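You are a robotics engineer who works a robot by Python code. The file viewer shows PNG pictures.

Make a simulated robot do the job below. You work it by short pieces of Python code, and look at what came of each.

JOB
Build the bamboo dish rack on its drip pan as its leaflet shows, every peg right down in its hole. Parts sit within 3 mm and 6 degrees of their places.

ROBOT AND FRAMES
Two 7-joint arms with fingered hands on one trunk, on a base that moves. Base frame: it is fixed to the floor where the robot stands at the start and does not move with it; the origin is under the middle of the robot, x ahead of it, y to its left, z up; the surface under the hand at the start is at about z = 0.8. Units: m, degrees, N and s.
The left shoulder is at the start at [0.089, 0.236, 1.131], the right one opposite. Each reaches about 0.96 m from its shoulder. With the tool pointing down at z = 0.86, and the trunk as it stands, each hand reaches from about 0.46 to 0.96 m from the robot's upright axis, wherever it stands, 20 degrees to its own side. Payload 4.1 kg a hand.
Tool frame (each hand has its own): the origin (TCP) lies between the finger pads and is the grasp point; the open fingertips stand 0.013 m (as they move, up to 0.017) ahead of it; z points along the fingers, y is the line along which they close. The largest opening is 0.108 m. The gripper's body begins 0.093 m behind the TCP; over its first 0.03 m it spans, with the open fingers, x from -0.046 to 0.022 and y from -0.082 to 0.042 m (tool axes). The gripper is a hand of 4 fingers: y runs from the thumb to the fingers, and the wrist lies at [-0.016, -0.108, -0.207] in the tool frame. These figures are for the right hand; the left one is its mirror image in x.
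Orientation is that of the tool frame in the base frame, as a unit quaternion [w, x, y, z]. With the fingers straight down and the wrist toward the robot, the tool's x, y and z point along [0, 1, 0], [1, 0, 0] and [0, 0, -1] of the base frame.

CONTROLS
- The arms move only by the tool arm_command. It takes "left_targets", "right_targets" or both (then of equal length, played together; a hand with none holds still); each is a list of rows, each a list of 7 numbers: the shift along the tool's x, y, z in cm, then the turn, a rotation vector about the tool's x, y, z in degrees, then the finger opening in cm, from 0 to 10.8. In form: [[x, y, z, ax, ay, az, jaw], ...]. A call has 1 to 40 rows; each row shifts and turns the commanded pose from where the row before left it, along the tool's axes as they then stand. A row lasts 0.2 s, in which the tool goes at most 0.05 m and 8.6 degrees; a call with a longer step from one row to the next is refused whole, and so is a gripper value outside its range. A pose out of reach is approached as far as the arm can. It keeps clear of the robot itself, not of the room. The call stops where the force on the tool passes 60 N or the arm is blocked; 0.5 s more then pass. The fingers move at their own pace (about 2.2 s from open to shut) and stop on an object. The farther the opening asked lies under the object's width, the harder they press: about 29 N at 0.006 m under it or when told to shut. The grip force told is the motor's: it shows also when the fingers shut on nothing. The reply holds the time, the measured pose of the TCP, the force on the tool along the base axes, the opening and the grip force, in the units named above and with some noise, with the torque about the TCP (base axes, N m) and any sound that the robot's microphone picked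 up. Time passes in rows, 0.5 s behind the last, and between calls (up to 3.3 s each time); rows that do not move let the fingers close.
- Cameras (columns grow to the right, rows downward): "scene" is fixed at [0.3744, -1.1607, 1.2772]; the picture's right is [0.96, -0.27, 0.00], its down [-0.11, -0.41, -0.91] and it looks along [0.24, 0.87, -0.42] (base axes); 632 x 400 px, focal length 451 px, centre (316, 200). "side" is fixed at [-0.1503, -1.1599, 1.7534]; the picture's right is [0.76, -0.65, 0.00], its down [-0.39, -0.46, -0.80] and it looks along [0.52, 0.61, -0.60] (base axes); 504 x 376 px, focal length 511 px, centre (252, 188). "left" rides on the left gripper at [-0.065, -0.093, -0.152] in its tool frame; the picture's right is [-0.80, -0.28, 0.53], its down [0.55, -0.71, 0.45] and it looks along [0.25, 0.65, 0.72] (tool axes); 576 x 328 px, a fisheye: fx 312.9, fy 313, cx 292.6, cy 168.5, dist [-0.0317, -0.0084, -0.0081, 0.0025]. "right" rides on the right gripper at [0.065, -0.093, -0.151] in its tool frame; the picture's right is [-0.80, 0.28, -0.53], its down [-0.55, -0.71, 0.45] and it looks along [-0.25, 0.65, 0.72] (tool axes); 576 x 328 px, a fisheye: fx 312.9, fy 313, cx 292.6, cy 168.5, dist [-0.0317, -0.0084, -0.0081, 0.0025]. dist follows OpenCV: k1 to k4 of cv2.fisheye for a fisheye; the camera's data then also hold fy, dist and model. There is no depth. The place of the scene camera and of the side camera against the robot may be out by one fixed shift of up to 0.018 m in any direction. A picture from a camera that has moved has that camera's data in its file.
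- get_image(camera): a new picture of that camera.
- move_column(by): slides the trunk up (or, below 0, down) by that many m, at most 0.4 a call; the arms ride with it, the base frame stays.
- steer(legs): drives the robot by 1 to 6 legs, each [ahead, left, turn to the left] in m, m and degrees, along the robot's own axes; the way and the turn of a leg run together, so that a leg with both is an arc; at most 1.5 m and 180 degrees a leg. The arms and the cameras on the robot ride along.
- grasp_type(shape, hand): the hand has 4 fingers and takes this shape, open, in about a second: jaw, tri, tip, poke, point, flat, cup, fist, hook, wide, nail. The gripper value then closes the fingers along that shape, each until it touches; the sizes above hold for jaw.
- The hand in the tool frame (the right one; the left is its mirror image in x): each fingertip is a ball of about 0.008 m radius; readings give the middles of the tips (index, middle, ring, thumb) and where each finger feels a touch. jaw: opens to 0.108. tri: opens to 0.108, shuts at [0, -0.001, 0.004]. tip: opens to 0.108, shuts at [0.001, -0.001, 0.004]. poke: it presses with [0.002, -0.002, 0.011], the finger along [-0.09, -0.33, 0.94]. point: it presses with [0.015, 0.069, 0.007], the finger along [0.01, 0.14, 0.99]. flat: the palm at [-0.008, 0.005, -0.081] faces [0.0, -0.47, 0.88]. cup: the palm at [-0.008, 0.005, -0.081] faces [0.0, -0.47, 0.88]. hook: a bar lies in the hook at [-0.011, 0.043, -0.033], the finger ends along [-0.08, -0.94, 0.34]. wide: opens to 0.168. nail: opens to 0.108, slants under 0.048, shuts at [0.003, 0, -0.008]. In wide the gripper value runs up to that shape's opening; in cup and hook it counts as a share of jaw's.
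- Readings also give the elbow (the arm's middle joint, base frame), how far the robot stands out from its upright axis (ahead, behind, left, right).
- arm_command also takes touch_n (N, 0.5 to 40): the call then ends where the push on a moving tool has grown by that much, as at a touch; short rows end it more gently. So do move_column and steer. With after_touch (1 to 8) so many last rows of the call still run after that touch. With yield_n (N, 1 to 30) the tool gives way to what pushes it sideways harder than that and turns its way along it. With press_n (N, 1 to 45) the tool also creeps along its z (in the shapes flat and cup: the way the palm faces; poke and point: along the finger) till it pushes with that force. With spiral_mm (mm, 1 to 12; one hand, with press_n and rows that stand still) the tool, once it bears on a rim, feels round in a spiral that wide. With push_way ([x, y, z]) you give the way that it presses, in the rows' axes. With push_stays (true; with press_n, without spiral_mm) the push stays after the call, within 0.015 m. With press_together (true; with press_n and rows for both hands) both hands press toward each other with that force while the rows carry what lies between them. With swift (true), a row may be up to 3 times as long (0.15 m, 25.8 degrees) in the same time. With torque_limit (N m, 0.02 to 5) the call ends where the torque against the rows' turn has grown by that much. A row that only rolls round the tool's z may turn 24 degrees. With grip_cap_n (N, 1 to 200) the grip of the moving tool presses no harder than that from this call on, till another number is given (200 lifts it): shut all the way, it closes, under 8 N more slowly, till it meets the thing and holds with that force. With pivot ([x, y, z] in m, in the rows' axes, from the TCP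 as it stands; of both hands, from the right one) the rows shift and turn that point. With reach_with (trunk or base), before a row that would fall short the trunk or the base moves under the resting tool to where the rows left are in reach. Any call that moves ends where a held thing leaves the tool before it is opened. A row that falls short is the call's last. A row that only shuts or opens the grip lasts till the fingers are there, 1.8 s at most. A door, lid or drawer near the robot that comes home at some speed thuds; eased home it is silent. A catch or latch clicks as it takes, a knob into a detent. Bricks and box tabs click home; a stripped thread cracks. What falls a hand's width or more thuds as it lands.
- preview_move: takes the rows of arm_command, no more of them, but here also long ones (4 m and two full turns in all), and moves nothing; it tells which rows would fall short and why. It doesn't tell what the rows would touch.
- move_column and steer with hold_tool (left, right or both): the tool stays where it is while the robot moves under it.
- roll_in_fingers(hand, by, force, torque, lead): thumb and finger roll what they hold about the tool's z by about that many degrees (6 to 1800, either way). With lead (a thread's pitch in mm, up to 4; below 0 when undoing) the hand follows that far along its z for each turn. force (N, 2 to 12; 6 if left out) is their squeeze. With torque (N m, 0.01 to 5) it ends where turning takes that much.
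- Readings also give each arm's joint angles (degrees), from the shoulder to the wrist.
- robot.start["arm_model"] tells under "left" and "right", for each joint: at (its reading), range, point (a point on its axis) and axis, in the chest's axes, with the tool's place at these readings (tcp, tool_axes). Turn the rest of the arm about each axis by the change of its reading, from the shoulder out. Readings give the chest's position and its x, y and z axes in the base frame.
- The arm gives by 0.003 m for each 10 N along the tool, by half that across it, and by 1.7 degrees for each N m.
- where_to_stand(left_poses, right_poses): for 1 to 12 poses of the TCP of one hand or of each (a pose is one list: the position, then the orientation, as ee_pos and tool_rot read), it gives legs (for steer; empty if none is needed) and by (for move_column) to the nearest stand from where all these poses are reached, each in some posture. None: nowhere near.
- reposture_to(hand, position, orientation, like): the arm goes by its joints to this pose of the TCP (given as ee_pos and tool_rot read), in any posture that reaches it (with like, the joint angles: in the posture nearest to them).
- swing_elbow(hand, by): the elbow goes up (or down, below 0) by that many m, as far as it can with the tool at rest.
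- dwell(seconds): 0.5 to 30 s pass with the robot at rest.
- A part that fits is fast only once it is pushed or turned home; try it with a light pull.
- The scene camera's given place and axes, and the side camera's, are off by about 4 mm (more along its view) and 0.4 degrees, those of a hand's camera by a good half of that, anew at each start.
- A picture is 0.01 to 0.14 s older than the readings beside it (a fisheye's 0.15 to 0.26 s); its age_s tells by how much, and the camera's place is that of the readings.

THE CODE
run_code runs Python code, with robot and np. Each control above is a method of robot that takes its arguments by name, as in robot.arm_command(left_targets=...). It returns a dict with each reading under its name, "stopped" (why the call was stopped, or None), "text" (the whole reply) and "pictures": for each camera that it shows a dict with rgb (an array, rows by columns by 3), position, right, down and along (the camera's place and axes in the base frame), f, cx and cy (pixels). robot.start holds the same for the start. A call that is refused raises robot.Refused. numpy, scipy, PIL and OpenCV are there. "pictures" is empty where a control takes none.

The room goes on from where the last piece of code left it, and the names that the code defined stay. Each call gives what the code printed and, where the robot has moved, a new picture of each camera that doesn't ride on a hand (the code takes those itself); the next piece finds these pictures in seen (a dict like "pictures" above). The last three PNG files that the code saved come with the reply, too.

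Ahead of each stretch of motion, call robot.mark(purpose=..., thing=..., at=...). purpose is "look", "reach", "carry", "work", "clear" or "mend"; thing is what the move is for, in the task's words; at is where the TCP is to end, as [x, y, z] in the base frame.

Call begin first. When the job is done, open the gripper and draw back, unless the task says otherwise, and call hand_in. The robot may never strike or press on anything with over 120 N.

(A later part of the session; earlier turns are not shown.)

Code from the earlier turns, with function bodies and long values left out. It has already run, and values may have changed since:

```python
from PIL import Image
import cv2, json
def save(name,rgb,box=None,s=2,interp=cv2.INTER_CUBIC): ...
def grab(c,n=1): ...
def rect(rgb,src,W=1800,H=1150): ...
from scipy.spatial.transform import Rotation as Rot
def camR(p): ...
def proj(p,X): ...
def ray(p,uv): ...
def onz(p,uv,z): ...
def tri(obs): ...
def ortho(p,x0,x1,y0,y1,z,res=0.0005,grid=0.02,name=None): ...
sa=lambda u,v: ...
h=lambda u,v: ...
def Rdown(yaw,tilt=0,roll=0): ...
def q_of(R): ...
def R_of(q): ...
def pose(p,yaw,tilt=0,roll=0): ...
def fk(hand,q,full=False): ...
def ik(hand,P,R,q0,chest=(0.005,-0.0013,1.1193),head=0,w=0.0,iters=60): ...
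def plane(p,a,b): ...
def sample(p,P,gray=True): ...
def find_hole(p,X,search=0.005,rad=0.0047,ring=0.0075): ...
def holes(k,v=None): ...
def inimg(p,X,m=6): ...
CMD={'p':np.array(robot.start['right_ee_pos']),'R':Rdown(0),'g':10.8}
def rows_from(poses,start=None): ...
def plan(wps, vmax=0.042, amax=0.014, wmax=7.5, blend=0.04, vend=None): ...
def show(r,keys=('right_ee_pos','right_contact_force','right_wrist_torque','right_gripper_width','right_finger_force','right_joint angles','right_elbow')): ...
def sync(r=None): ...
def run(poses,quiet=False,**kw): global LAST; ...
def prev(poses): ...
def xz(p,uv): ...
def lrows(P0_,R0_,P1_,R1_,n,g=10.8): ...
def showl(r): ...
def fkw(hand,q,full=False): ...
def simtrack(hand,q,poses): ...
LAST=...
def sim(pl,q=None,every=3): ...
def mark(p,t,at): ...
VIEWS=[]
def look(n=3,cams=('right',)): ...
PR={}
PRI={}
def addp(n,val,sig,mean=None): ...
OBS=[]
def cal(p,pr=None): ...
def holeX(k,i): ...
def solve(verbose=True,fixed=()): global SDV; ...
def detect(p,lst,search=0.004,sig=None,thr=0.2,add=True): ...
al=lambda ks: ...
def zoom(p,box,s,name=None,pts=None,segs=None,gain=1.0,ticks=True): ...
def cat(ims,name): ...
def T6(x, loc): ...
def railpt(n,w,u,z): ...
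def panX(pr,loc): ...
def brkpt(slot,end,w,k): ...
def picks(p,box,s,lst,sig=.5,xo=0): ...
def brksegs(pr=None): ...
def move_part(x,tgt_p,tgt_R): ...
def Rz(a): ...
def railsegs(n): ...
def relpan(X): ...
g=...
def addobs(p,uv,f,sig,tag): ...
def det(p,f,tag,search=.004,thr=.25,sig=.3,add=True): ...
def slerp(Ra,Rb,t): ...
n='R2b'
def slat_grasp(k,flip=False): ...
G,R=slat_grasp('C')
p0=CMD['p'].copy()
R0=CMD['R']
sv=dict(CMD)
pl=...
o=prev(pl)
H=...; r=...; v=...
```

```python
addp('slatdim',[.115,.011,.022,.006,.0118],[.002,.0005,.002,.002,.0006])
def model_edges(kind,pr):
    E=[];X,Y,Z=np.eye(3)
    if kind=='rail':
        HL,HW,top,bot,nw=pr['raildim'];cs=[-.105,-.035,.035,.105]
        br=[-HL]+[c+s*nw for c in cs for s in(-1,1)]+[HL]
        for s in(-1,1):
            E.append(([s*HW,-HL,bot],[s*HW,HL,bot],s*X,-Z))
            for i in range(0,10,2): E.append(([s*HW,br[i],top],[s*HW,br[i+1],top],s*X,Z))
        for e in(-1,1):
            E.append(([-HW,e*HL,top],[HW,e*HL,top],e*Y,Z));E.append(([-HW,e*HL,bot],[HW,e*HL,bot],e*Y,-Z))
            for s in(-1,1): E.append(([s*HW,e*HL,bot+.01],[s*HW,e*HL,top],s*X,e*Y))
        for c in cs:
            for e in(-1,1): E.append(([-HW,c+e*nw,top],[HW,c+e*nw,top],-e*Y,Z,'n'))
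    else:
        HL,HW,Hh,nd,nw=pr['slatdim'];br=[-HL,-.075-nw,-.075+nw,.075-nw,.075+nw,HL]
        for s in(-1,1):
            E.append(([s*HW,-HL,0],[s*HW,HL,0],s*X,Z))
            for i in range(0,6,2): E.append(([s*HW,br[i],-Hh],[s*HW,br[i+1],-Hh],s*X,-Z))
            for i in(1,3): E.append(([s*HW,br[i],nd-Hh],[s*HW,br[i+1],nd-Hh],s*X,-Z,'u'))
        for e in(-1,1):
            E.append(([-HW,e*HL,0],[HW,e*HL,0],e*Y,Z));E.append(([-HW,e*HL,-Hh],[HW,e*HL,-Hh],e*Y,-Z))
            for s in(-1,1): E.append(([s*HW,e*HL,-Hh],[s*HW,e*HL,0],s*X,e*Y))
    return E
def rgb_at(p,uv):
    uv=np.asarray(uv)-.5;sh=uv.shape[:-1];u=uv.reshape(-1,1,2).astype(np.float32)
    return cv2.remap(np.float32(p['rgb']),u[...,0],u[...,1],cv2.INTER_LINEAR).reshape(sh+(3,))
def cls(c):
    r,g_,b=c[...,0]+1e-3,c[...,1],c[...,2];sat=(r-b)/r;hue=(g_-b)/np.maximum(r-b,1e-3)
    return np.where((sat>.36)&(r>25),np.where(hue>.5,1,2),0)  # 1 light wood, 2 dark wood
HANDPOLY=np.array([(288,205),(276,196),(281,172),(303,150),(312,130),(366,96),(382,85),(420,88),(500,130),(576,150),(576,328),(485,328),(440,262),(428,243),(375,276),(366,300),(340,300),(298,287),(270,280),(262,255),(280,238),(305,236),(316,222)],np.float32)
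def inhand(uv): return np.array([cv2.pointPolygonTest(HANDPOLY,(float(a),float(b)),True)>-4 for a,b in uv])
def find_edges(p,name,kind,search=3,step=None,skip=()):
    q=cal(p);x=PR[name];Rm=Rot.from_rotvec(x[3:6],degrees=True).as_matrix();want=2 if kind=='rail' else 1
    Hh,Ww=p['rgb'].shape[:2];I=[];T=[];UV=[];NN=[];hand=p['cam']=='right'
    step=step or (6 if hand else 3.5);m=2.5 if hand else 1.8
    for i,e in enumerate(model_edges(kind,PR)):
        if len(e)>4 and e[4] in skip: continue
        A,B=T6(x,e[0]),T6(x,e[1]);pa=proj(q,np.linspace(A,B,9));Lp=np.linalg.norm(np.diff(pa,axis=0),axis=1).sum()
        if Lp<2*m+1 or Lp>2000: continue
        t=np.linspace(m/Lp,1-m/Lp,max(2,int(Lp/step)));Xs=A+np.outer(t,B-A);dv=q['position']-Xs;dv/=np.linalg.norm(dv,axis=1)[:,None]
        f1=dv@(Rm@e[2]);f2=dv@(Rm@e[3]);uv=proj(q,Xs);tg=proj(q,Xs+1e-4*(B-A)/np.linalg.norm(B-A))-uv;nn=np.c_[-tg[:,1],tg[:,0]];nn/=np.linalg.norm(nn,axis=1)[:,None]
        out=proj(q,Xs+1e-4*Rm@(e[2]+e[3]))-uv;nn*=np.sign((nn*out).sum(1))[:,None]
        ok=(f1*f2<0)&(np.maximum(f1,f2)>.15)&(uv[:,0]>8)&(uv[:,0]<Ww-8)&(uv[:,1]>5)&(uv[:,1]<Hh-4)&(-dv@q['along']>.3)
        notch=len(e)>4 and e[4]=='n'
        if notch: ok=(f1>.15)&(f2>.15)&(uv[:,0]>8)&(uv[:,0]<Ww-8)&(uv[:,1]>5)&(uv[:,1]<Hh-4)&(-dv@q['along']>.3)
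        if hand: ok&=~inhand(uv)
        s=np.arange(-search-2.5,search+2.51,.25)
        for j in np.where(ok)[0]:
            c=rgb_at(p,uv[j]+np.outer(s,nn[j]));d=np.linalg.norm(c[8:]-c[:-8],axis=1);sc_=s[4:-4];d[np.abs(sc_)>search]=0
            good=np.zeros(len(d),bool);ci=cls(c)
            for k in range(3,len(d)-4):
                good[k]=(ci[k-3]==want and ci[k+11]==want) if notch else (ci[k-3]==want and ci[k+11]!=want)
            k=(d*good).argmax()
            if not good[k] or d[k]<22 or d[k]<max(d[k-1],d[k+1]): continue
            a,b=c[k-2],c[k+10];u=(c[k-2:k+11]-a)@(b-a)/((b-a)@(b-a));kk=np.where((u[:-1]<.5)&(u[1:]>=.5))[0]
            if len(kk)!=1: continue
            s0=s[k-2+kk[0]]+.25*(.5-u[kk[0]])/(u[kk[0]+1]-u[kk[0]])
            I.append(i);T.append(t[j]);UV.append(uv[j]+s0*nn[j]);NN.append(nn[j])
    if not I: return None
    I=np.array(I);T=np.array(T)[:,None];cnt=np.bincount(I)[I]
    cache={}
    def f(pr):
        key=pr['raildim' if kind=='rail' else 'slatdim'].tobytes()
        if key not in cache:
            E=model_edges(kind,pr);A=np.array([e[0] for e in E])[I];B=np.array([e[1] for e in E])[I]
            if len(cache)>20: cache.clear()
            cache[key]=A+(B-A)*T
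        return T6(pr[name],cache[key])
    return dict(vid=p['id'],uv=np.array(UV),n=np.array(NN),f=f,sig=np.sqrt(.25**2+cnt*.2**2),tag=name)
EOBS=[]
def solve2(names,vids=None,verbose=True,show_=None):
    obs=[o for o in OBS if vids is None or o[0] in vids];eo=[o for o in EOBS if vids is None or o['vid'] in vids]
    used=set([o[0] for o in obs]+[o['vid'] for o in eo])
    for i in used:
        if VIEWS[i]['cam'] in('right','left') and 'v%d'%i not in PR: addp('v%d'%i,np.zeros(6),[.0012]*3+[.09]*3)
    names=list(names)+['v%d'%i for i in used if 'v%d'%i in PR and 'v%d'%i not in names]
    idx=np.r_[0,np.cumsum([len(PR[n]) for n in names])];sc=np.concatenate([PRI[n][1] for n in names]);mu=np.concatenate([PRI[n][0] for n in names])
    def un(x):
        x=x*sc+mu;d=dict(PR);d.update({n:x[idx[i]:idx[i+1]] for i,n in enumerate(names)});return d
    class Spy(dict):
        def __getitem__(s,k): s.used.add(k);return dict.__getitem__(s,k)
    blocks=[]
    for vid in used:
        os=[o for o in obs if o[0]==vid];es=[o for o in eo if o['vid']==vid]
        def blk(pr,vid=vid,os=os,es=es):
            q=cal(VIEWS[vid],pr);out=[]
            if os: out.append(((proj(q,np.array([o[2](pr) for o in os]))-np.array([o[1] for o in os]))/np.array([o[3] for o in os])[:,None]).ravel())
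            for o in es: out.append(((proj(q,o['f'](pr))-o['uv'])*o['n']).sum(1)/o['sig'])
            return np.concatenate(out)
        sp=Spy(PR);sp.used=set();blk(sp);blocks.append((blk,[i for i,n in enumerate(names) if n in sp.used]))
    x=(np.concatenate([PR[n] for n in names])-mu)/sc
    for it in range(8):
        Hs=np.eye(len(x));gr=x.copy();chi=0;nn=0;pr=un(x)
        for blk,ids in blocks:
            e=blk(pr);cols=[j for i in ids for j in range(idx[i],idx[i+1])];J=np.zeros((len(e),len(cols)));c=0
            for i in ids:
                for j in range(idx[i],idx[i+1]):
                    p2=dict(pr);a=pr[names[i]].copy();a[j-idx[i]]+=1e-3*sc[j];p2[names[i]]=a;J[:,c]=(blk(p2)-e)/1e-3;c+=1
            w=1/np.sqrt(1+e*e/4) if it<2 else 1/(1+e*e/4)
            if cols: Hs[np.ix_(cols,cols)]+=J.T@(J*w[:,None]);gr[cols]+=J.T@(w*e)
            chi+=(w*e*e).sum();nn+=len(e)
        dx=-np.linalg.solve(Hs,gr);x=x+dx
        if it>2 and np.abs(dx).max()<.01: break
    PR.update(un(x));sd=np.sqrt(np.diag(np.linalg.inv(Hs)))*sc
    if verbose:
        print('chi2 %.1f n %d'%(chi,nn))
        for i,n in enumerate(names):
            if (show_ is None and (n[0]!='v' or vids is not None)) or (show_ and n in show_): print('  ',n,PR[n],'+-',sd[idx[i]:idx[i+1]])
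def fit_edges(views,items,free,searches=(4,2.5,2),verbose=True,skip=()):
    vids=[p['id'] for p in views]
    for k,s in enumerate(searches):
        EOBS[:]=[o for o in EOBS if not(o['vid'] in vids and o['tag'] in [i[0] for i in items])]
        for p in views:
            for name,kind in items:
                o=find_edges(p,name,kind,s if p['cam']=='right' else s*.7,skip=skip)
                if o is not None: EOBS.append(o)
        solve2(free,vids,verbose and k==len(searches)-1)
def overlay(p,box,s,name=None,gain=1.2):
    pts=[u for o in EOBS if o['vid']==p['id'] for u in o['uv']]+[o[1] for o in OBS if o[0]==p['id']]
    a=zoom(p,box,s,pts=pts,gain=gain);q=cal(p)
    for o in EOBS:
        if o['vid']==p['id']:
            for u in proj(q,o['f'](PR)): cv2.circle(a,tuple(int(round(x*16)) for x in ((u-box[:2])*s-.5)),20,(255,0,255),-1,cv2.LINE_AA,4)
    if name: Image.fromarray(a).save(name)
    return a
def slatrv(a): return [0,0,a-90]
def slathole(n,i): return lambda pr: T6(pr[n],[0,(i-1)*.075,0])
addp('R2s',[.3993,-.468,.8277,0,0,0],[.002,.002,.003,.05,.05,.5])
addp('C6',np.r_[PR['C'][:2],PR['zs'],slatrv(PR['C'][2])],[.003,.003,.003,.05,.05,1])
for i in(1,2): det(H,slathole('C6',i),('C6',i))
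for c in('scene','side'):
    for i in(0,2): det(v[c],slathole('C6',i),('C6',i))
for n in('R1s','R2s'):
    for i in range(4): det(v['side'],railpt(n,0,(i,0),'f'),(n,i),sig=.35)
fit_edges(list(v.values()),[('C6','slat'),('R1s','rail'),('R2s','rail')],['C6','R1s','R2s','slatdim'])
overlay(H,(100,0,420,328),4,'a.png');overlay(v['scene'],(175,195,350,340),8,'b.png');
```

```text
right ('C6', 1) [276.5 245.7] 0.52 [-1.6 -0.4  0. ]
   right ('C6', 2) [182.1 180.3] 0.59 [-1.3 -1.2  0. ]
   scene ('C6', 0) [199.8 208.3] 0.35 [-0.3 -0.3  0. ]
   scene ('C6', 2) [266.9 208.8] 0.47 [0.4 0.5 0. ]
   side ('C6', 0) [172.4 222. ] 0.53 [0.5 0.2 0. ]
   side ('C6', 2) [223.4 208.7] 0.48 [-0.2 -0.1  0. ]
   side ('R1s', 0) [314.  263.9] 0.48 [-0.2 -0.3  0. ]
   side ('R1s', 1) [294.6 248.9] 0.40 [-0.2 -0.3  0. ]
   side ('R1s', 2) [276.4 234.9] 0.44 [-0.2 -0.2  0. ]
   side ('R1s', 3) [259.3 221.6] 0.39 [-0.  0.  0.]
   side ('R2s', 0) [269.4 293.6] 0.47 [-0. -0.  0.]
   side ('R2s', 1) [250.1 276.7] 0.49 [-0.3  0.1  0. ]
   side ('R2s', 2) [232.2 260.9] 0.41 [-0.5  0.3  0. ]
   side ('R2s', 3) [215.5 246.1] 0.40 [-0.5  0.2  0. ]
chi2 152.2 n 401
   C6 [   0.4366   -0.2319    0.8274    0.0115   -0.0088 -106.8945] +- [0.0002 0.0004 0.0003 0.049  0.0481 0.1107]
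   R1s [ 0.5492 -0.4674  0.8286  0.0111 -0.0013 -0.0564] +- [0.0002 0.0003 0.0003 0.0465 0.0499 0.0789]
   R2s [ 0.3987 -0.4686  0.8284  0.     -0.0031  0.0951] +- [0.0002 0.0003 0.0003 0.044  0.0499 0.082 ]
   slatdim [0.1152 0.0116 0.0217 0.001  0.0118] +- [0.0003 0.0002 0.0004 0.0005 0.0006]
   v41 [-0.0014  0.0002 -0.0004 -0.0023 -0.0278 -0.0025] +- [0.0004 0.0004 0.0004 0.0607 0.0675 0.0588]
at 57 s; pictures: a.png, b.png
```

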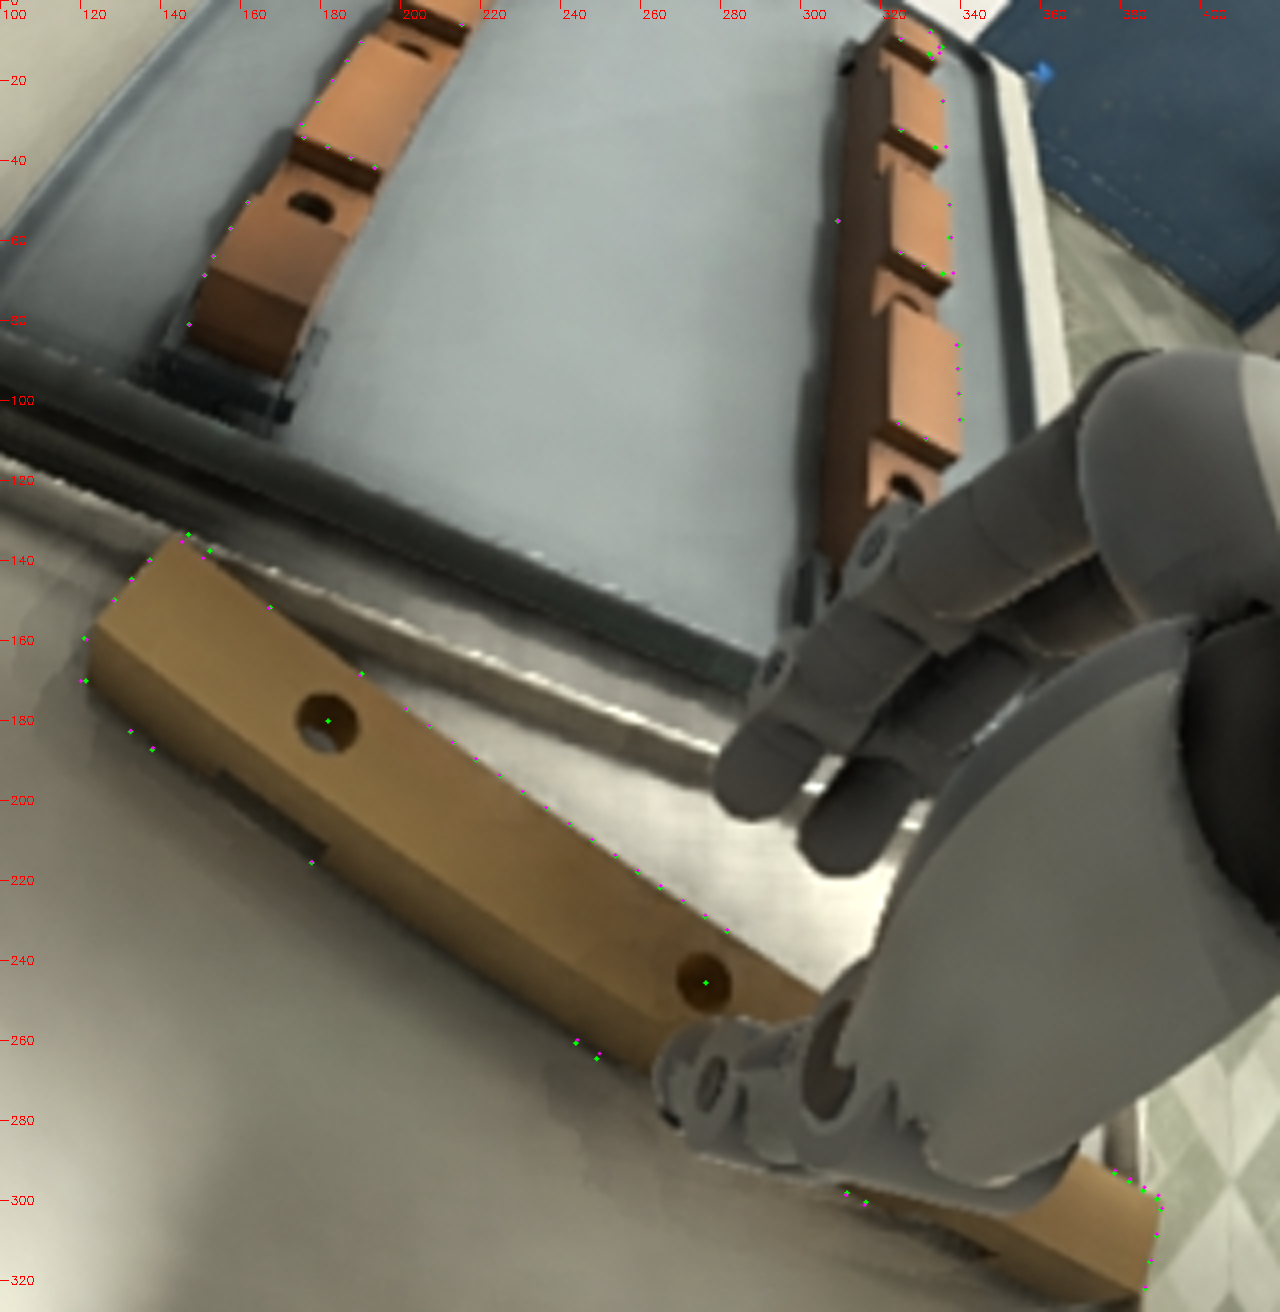

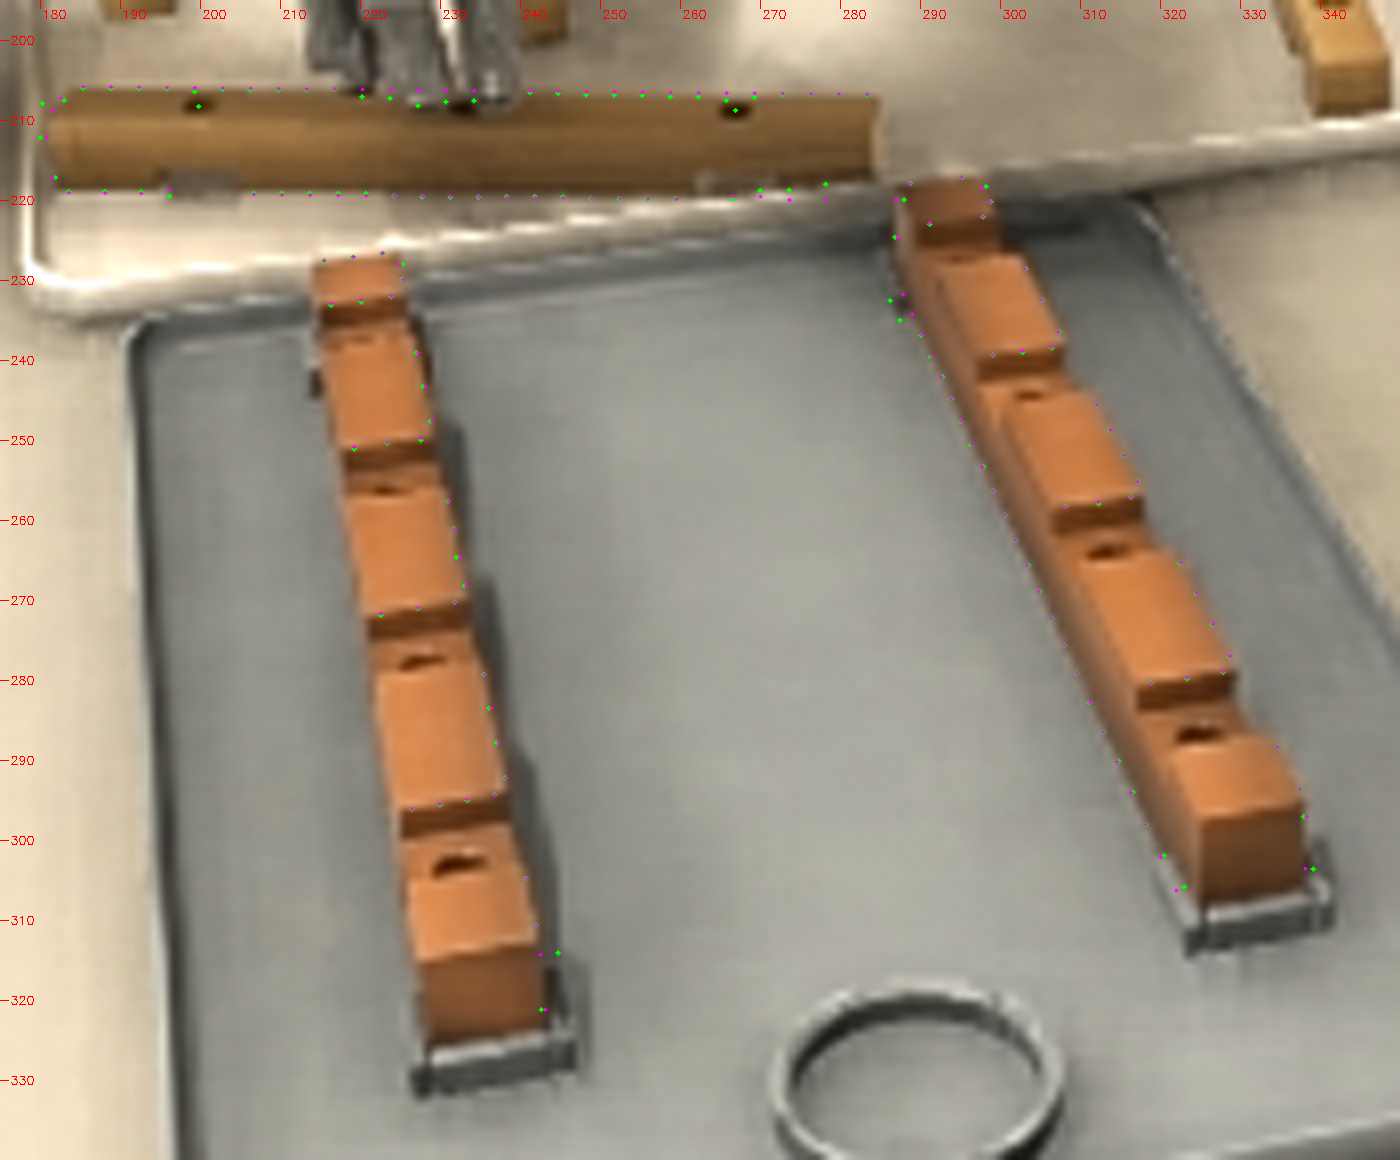

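```python
PR['slatdim']=np.array([.115,.011,.022,.006,.0118])
def notch(i,pr=None):
    pr=pr or PR;a=railpt('R2s',0,(i,0),'f')(pr);b=railpt('R1s',0,(i,0),'f')(pr);d=b-a
    return (a+b)/2,np.degrees(np.arctan2(d[1],d[0]))
g=1.0
Gc=CMD['p']+[-.001,-.0006,-.03]
pl=plan([(Gc,CMD['R'],3.4)],vmax=.012,amax=.008)
r=run(pl)
if np.linalg.norm(r['right_contact_force'])<3:
    r=run([(Gc,CMD['R'],g)],grip_cap_n=15);print(r['right_fingertips'],r.get('right_touch'))
    c,a=notch(3);R=Rdown(a-87.5);tg=np.r_[c[:2],.859]+R@[.004,0,0]
    pl=plan([(Gc+[0,0,.052],CMD['R'],g),(tg+[0,0,.016],R,g),(tg,R,g)],blend=[.025,.012],vmax=.03,amax=.008);o=prev(pl)
    if 'every row is in reach' in o['text'] and r['right_gripper_width']>.013:
        mark('carry','first light slat onto the rails',tg);r=run(pl+[pl[-1]]*3)
        v=look(4,('right','scene','side'));H=v['right'];save('a.png',H['rgb'],None,2.5)
```

```text
t 58.7 stopped: None | ee_pos=[0.4396, -0.2323, 0.822] contact_force=[0.5, -0.2, -0.4] wrist_torque=[-0.02, 0.04, -0.02] gripper_width=0.032 finger_force=0.1 joint angles=[92.3, 50.5, -106.6, 113.9, -89.2, 95.0, 3.6] elbow=[0.4274, -0.4068, 1.2028]
    ["right joints allow a turn about the tool's z of: [190.0, -170.0]", 'stops so far: 1, the hardest at 78 N']
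    err mm [0.1 1.7 0. ] deg [ 0.21 -0.14 -0.09]
t 60.0 stopped: None | ee_pos=[0.4394, -0.2327, 0.8223] contact_force=[-0.3, 0.0, -0.1] wrist_torque=[-0.04, 0.01, 0.03] gripper_width=0.0169 finger_force=15.3 joint angles=[92.4, 50.6, -106.6, 113.9, -89.1, 95.0, 3.5] elbow=[0.4274, -0.4068, 1.2028]
    ["right joints allow a turn about the tool's z of: [190.0, -170.0]", 'stops so far: 1, the hardest at 78 N']
    err mm [-0.1  1.3  0.3] deg [ 0.11 -0.01 -0.09]
[[0.0078, 0.0161, 0.005], [-0.0105, 0.0143, 0.0039], [-0.0284, 0.014, 0.001], [-0.0004, -0.0183, 0.0031]] [[0.0077, 0.0112, 0.005], [-0.0106, 0.0093, 0.004], [-0.0269, 0.0079, 0.0015], [-0.0007, -0.0125, 0.0041]]
10 rows: every row is in reach
right fingertips at the last pose, as now bent (base frame): [[0.486, -0.378, 0.853], [0.468, -0.378, 0.854], [0.45, -0.377, 0.857], [0.477, -0.344, 0.856]]
t 63.1 stopped: None | ee_pos=[0.477, -0.3624, 0.8592] contact_force=[0.0, -0.5, 0.4] wrist_torque=[0.01, 0.0, -0.01] gripper_width=0.0163 finger_force=15.3 joint angles=[96.6, 72.3, -109.8, 117.8, -103.9, 92.0, -29.1] elbow=[0.3347, -0.5083, 1.2467]
    ["right joints allow a turn about the tool's z of: [230.0, -100.0]", 'stops so far: 1, the hardest at 78 N']
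    err mm [-0.9  0.4  0.2] deg [0.45 0.24 0.14]
at 63 s; pictures: scene, side, a.png
```

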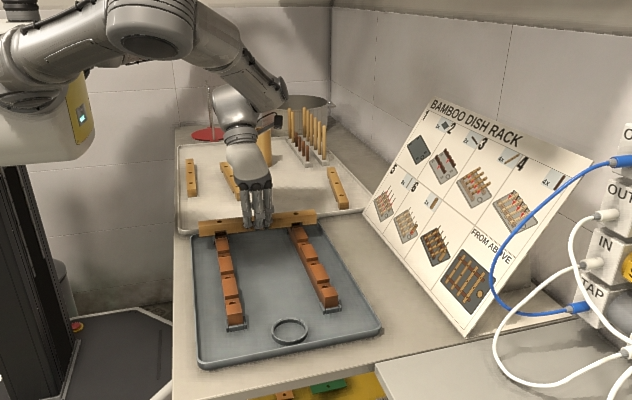

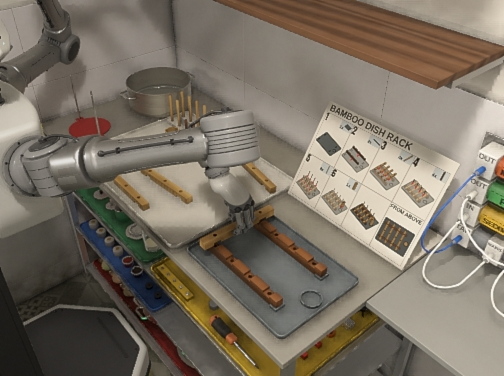

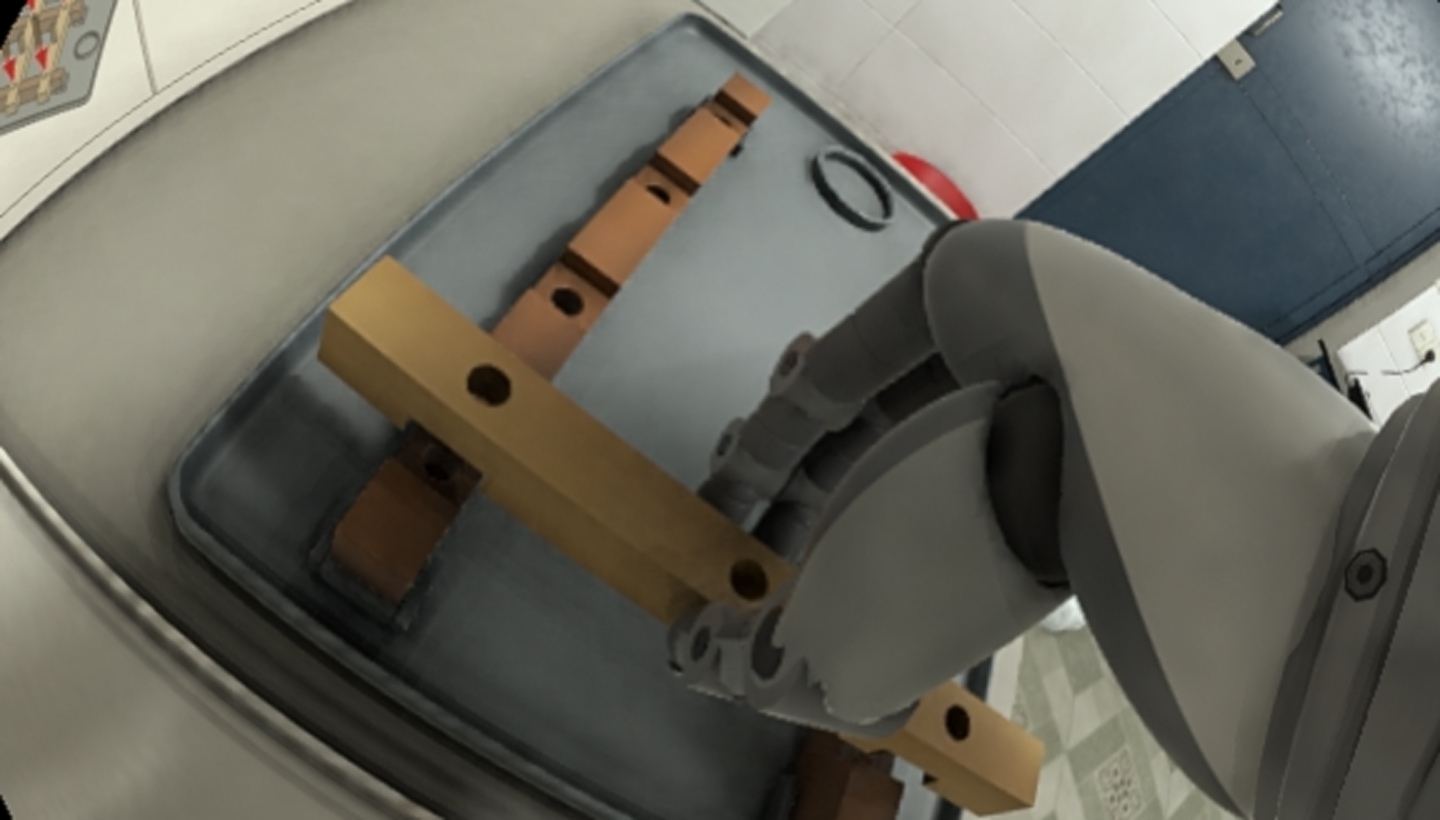

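```python
def measure_slat(n,slot,v,init=None,rails_holes=True,landmarks=(),pics=True):
    H=v['right'];t,R=H['meas']
    if init is None:
        ax=Rz(-2.5)@R[:,0];init=np.r_[t+R@[-.004,-.001,-.005],slatrv(np.degrees(np.arctan2(ax[1],ax[0])))]
    addp(n,init,[.01]*3+[3]*3)
    for i in range(3): det(H,slathole(n,i),(n,i),.007,thr=.4)
    for c in('scene','side'):
        for i in(0,2): det(v[c],slathole(n,i),(n,i),.007,thr=.28,sig=.35)
    for k,i in landmarks: det(H,slathole(k,i),(k,i),.004,thr=.35)
    if slot>0: det(H,railpt('R1s',0,(slot-1,0),'f'),('R1s',slot-1),.004,thr=.4,sig=.4)
    ids=[p['id'] for p in v.values()]
    solve2([n],ids,False)
    fit_edges(list(v.values()),[(n,'slat'),('R1s','rail'),('R2s','rail')],[n],(3,2.5,2),skip=('u',))
    slat_err(n,slot)
    if pics:
        overlay(H,(100,20,440,328),4,'a.png')
        u=proj(cal(v['scene']),PR[n][:3]).astype(int);u2=proj(cal(v['side']),PR[n][:3]).astype(int)
        cat([overlay(v['scene'],(u[0]-75,u[1]-25,u[0]+75,u[1]+45),7),overlay(v['side'],(u2[0]-50,u2[1]-35,u2[0]+50,u2[1]+40),7)],'b.png')
def slat_err(n,slot):
    for s,rn in((1,'R1s'),(-1,'R2s')):
        print('   at',rn,np.round(1000*(T6(PR[n],[0,s*.075,-.016])-railpt(rn,0,(slot,0),'f')(PR)),1),end='')
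    Rm=Rot.from_rotvec(PR[n][3:],degrees=True).as_matrix();print('  up',np.round(np.degrees(Rm[:2,2]),1))
measure_slat('S3a',3,v)
```

```text
right ('S3a', 0) [383.2 289.1] 0.84 [-1.   0.4  0. ]
   right ('S3a', 1) [299.7 232.5] 0.72 [-0.  -1.9  0. ]
   right ('S3a', 2) [195.7 153.9] 0.78 [ 0.8 -5.   0. ]
   scene ('S3a', 0) [219.4 221.8] 0.54 [0.8 2.4 0. ]
   scene ('S3a', 2) [295.9 213.7] 0.42 [ 1.1 -5.2  0. ]
   side ('S3a', 0) [215.  235.1] 0.59 [2.1 1.1 0. ]
   side ('S3a', 2) [260.2 212.1] 0.38 [ 1.3 -4.8  0. ]
   right ('R1s', 2) [227.1 120.7] 0.77 [-0.6  0.5  0. ]
chi2 68.6 n 347
   S3a [  0.4741  -0.3641   0.8647  -0.1226   0.4445 -91.699 ] +- [0.0001 0.0002 0.0001 0.4677 0.4579 0.0744]
   v44 [-0.0004 -0.0008  0.0009  0.019  -0.0121 -0.0867] +- [0.0003 0.0003 0.0002 0.051  0.0665 0.0531]
   at R1s [-0.4 -3.8 19.6]   at R2s [ 0.5  1.8 20.8]  up [ 0.4 -0.2]
at 63 s; pictures: a.png, b.png
```

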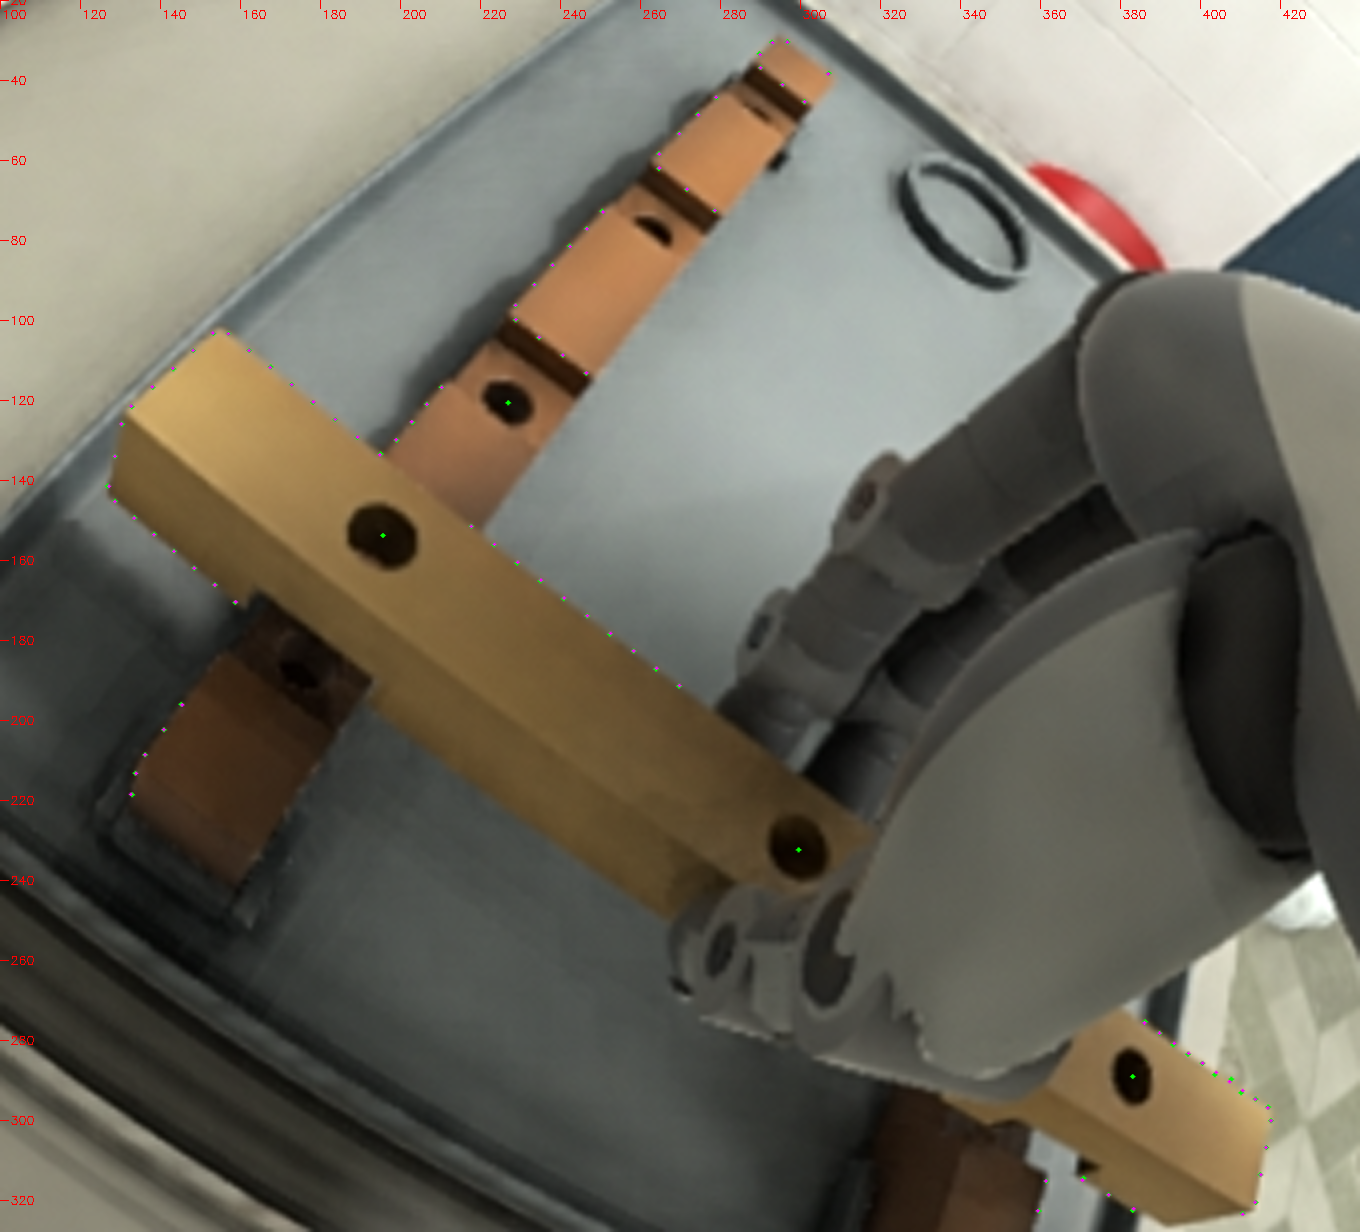

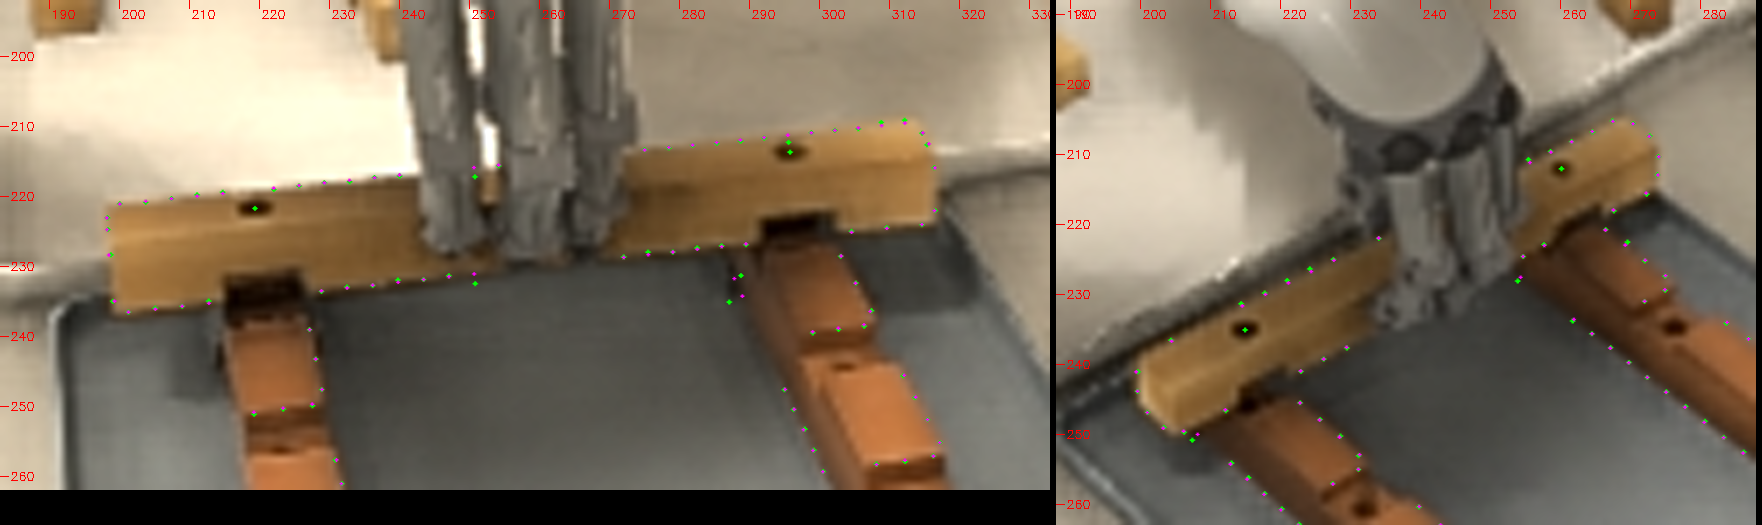

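```python
def slat_down(n,slot,h=.0155,touch=3):
    c,a=notch(slot);P,R=move_part(PR[n],c+[0,0,.016+h],Rz(a-90))
    pl=[(CMD['p']*.5+P*.5,slerp(CMD['R'],R,.5),g),(P,R,g),(P-[0,0,.0005],R,g)]+[(P-[0,0,dz],R,g) for dz in np.arange(.0025,h+.006,.002)]
    mark('work','light slat into the notches of both rails',P-[0,0,h])
    r=run(pl,touch_n=touch);left=r['right_ee_pos'][2]-(P[2]-h);print('left to seat mm',round(left*1000,1))
    if r['stopped']: CMD['p'][2]=r['right_ee_pos'][2]
    return np.r_[c+[0,0,.016+left],0,0,a-90]
x=slat_down('S3a',3)
v=look(4,('right','scene','side'));measure_slat('S3b',3,v,x)
```

```text
t 66.3 stopped: stopped in row 13 (right hand): the force on the tool changed by as much as was asked; the commanded pose now lies on the row's line, as far along as the tool got | ee_pos=[0.4778, -0.3615, 0.8361] contact_force=[-0.3, -0.5, 0.3] wrist_torque=[-0.03, 0.01, -0.04] gripper_width=0.0163 finger_force=15.1 joint angles=[94.2, 70.4, -110.3, 118.1, -107.4, 90.8, -27.3] elbow=[0.348, -0.5059, 1.2342]
    ["right joints allow a turn about the tool's z of: [230.0, -100.0]", 'stops so far: 1, the hardest at 78 N', "stopped in row 13 (right hand): the force on the tool changed by as much as was asked; the commanded pose now lies on the row's line, as far along as the tool got"]
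    err mm [0.1 0.1 2.3] deg [-0.13 -0.11 -0.17]
left to seat mm -2.7
   right ('S3b', 0) [383.9 288.3] 0.81 [-2.9  0.1  0. ]
   right ('S3b', 1) [299.6 232.6] 0.60 [-2.1  0.6  0. ]
   right ('S3b', 2) [194.4 155. ] 0.74 [-0.6  0.3  0. ]
   scene ('S3b', 0) [220.9 232.4] 0.50 [0.5 1.5 0. ]
   scene ('S3b', 2) [295.8 222.1] 0.48 [1.2 2.9 0. ]
   side ('S3b', 0) [215.9 241.9] 0.53 [1.6 0.5 0. ]
   side ('S3b', 2) [259.5 217.5] 0.50 [1.8 1.  0. ]
   right ('R1s', 2) [242.7 104.6] 0.71 [-1.5 -0.4  0. ]
chi2 97.1 n 340
   S3b [  0.4745  -0.3628   0.8428   0.18     0.0109 -89.4132] +- [0.0001 0.0002 0.0002 0.4298 0.4384 0.0741]
   v47 [-0.0012 -0.0014  0.0014  0.0066  0.0093 -0.0022] +- [0.0003 0.0003 0.0002 0.0514 0.0664 0.0566]
   at R1s [ 0.2  0.4 -1.6]   at R2s [ 1.1  0.1 -1.7]  up [-0.1 -0.1]
at 66 s; pictures: scene, side, a.png, b.png
```

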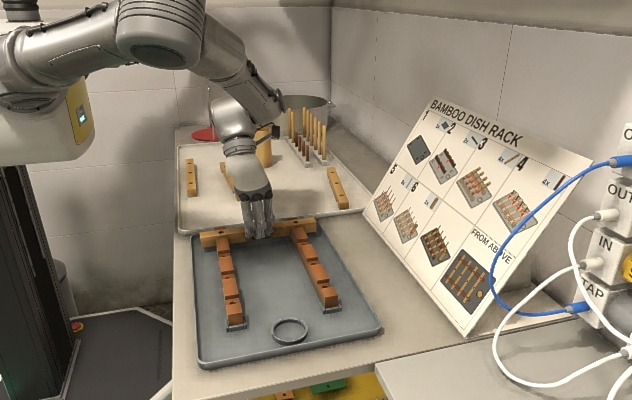

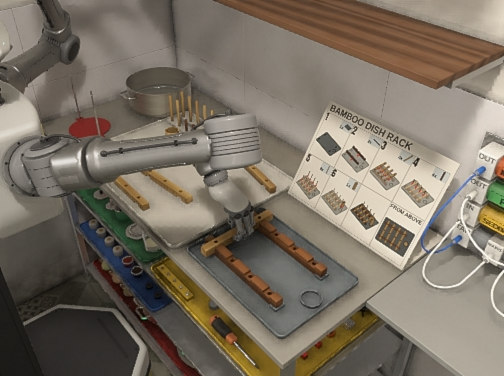

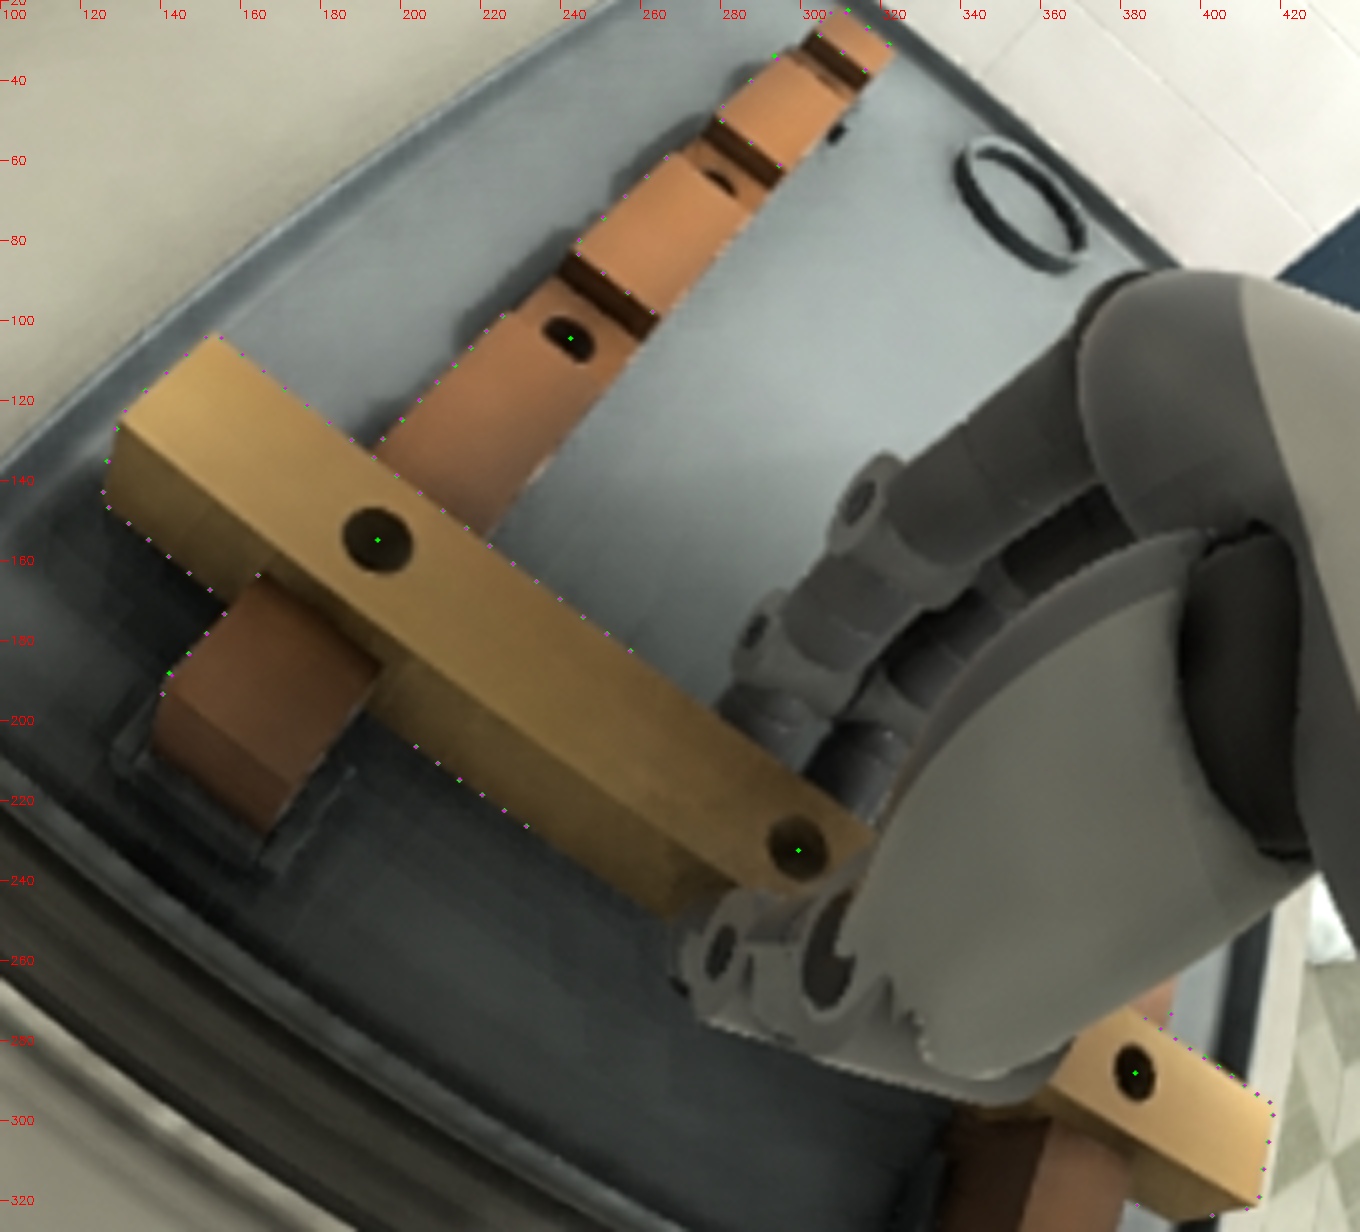

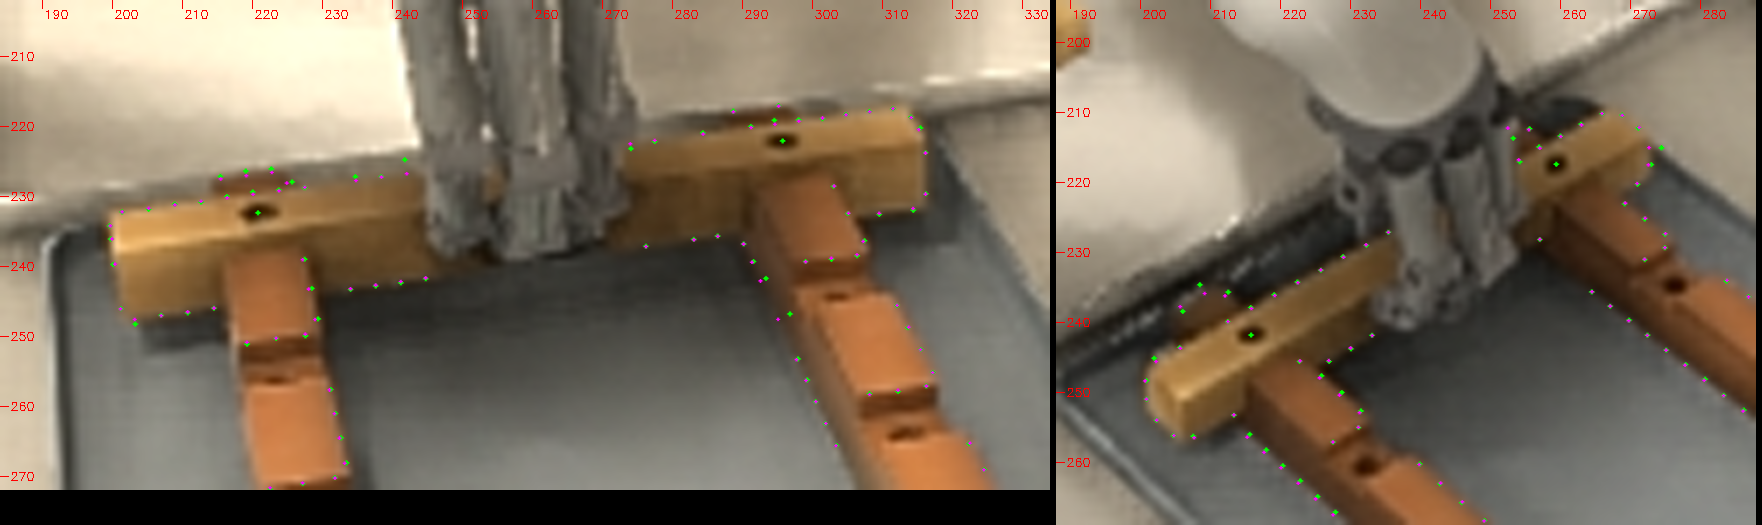

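```python
PR['slatdim'][3]=.008
def slat_err(n,slot):
    for s,rn in((1,'R1s'),(-1,'R2s')):
        print('   at',rn,np.round(1000*(T6(PR[n],[0,s*.075,-.0143])-railpt(rn,0,(slot,0),'f')(PR)),1),end='')
    Rm=Rot.from_rotvec(PR[n][3:],degrees=True).as_matrix();print('  up',np.round(np.degrees(Rm[:2,2]),1))
def slat_grasp(k):
    R=Rdown(PR[k][2]-90+3.2);return np.r_[PR[k][:2],.822]+R@[.004,0,0],R
def goto_slat(k,via,op=3.4):
    G,R=slat_grasp(k);p0=CMD['p'].copy();R0=CMD['R']
    sv=dict(CMD);CMD['g']=op
    pl=plan([(p0+[0,0,.055],R0,op),(via[0],Rdown(via[1]),op),(G+[0,0,.06],R,op),(G+[0,0,.028],R,op)],blend=[.03,.1,.025],vmax=.045,wmax=8.3);CMD.update(sv)
    sim(pl,every=5);o=prev(pl)
    if 'every row is in reach' not in o['text']: return None
    mark('clear','light slat',p0+[0,0,.055]);r=run([(p0,R0,op)],quiet=True)
    mark('reach','next light slat',G);r=run(pl+[pl[-1]]*2)
    H=look(3);save('a.png',H['rgb'],None,2.5);q=cal(H);ds=[]
    for i in(1,2):
        X=holeX(k,i)(PR);uv,s,Y=find_hole(q,X,.006);print('   hole',i,'%.2f'%s,np.round((Y-X)*1000,1))
        if s>.35: ds.append(Y-X)
    return G+np.mean(ds,0),R
def take_slat(G,R,slot,via):
    Gc=CMD['p']+(G-LAST['right_ee_pos'])
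    pl=plan([(Gc+[0,0,.016],R,CMD['g']),(Gc,R,CMD['g'])],vmax=.012,amax=.007,blend=.006);r=run(pl)
    if np.linalg.norm(r['right_contact_force'])>3: return None
    r=run([(Gc,R,g)],grip_cap_n=15);print(r['right_fingertips'],r.get('right_touch'))
    c,a=notch(slot);R2=Rdown(a-90+3.5);tg=np.r_[c[:2],.860]+R2@[.004,.001,0]
    pl=plan([(Gc+[0,0,.06],R,g),(via[0],Rdown(via[1]),g),(tg+[0,0,.025],R2,g),(tg,R2,g)],blend=[.03,.1,.02],vmax=.04,amax=.01,wmax=8);sim(pl,every=5);o=prev(pl)
    if 'every row is in reach' not in o['text'] or r['right_gripper_width']<.013: return None
    mark('carry','light slat onto the rails',tg);r=run(pl+[pl[-1]]*3)
    return look(4,('right','scene','side'))
GR=goto_slat('B',([.48,-.2,.9],-42))
```

```text
[ 0.479 -0.283  0.895] [ 102.   66. -106.  125. -107.   92.  -37.] [ 0.362 -0.473  1.271]
    [ 0.47  -0.14   0.894] [ 105.   51. -101.  131. -116.   84.  -51.] [ 0.416 -0.387  1.279]
    [ 0.452 -0.031  0.859] [ 104.   39. -100.  130. -127.   73.  -66.] [ 0.448 -0.317  1.257]
    [ 0.452 -0.031  0.85 ] [ 103.   39. -101.  129. -128.   73.  -65.] [ 0.451 -0.315  1.249]
16 rows: every row is in reach
right fingertips at the last pose, as now bent (base frame): [[0.467, -0.02, 0.846], [0.469, -0.038, 0.847], [0.47, -0.055, 0.851], [0.434, -0.033, 0.848]]
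t 71.4 stopped: None | ee_pos=[0.4513, -0.0282, 0.8522] contact_force=[-1.1, -0.2, 0.3] wrist_torque=[-0.02, -0.01, -0.03] gripper_width=0.0328 finger_force=0.1 joint angles=[102.8, 38.2, -100.2, 130.1, -128.4, 73.9, -64.6] elbow=[0.4527, -0.3124, 1.2517]
    ["right joints allow a turn about the tool's z of: [280.0, -160.0]", 'stops so far: 1, the hardest at 78 N']
    err mm [-1.1  2.7  2.2] deg [-0.07 -0.09  0.3 ]
   hole 1 0.62 [0.3 1.5 0. ]
   hole 2 0.49 [0.6 1.7 0. ]
at 71 s; pictures: scene, side, a.png
```

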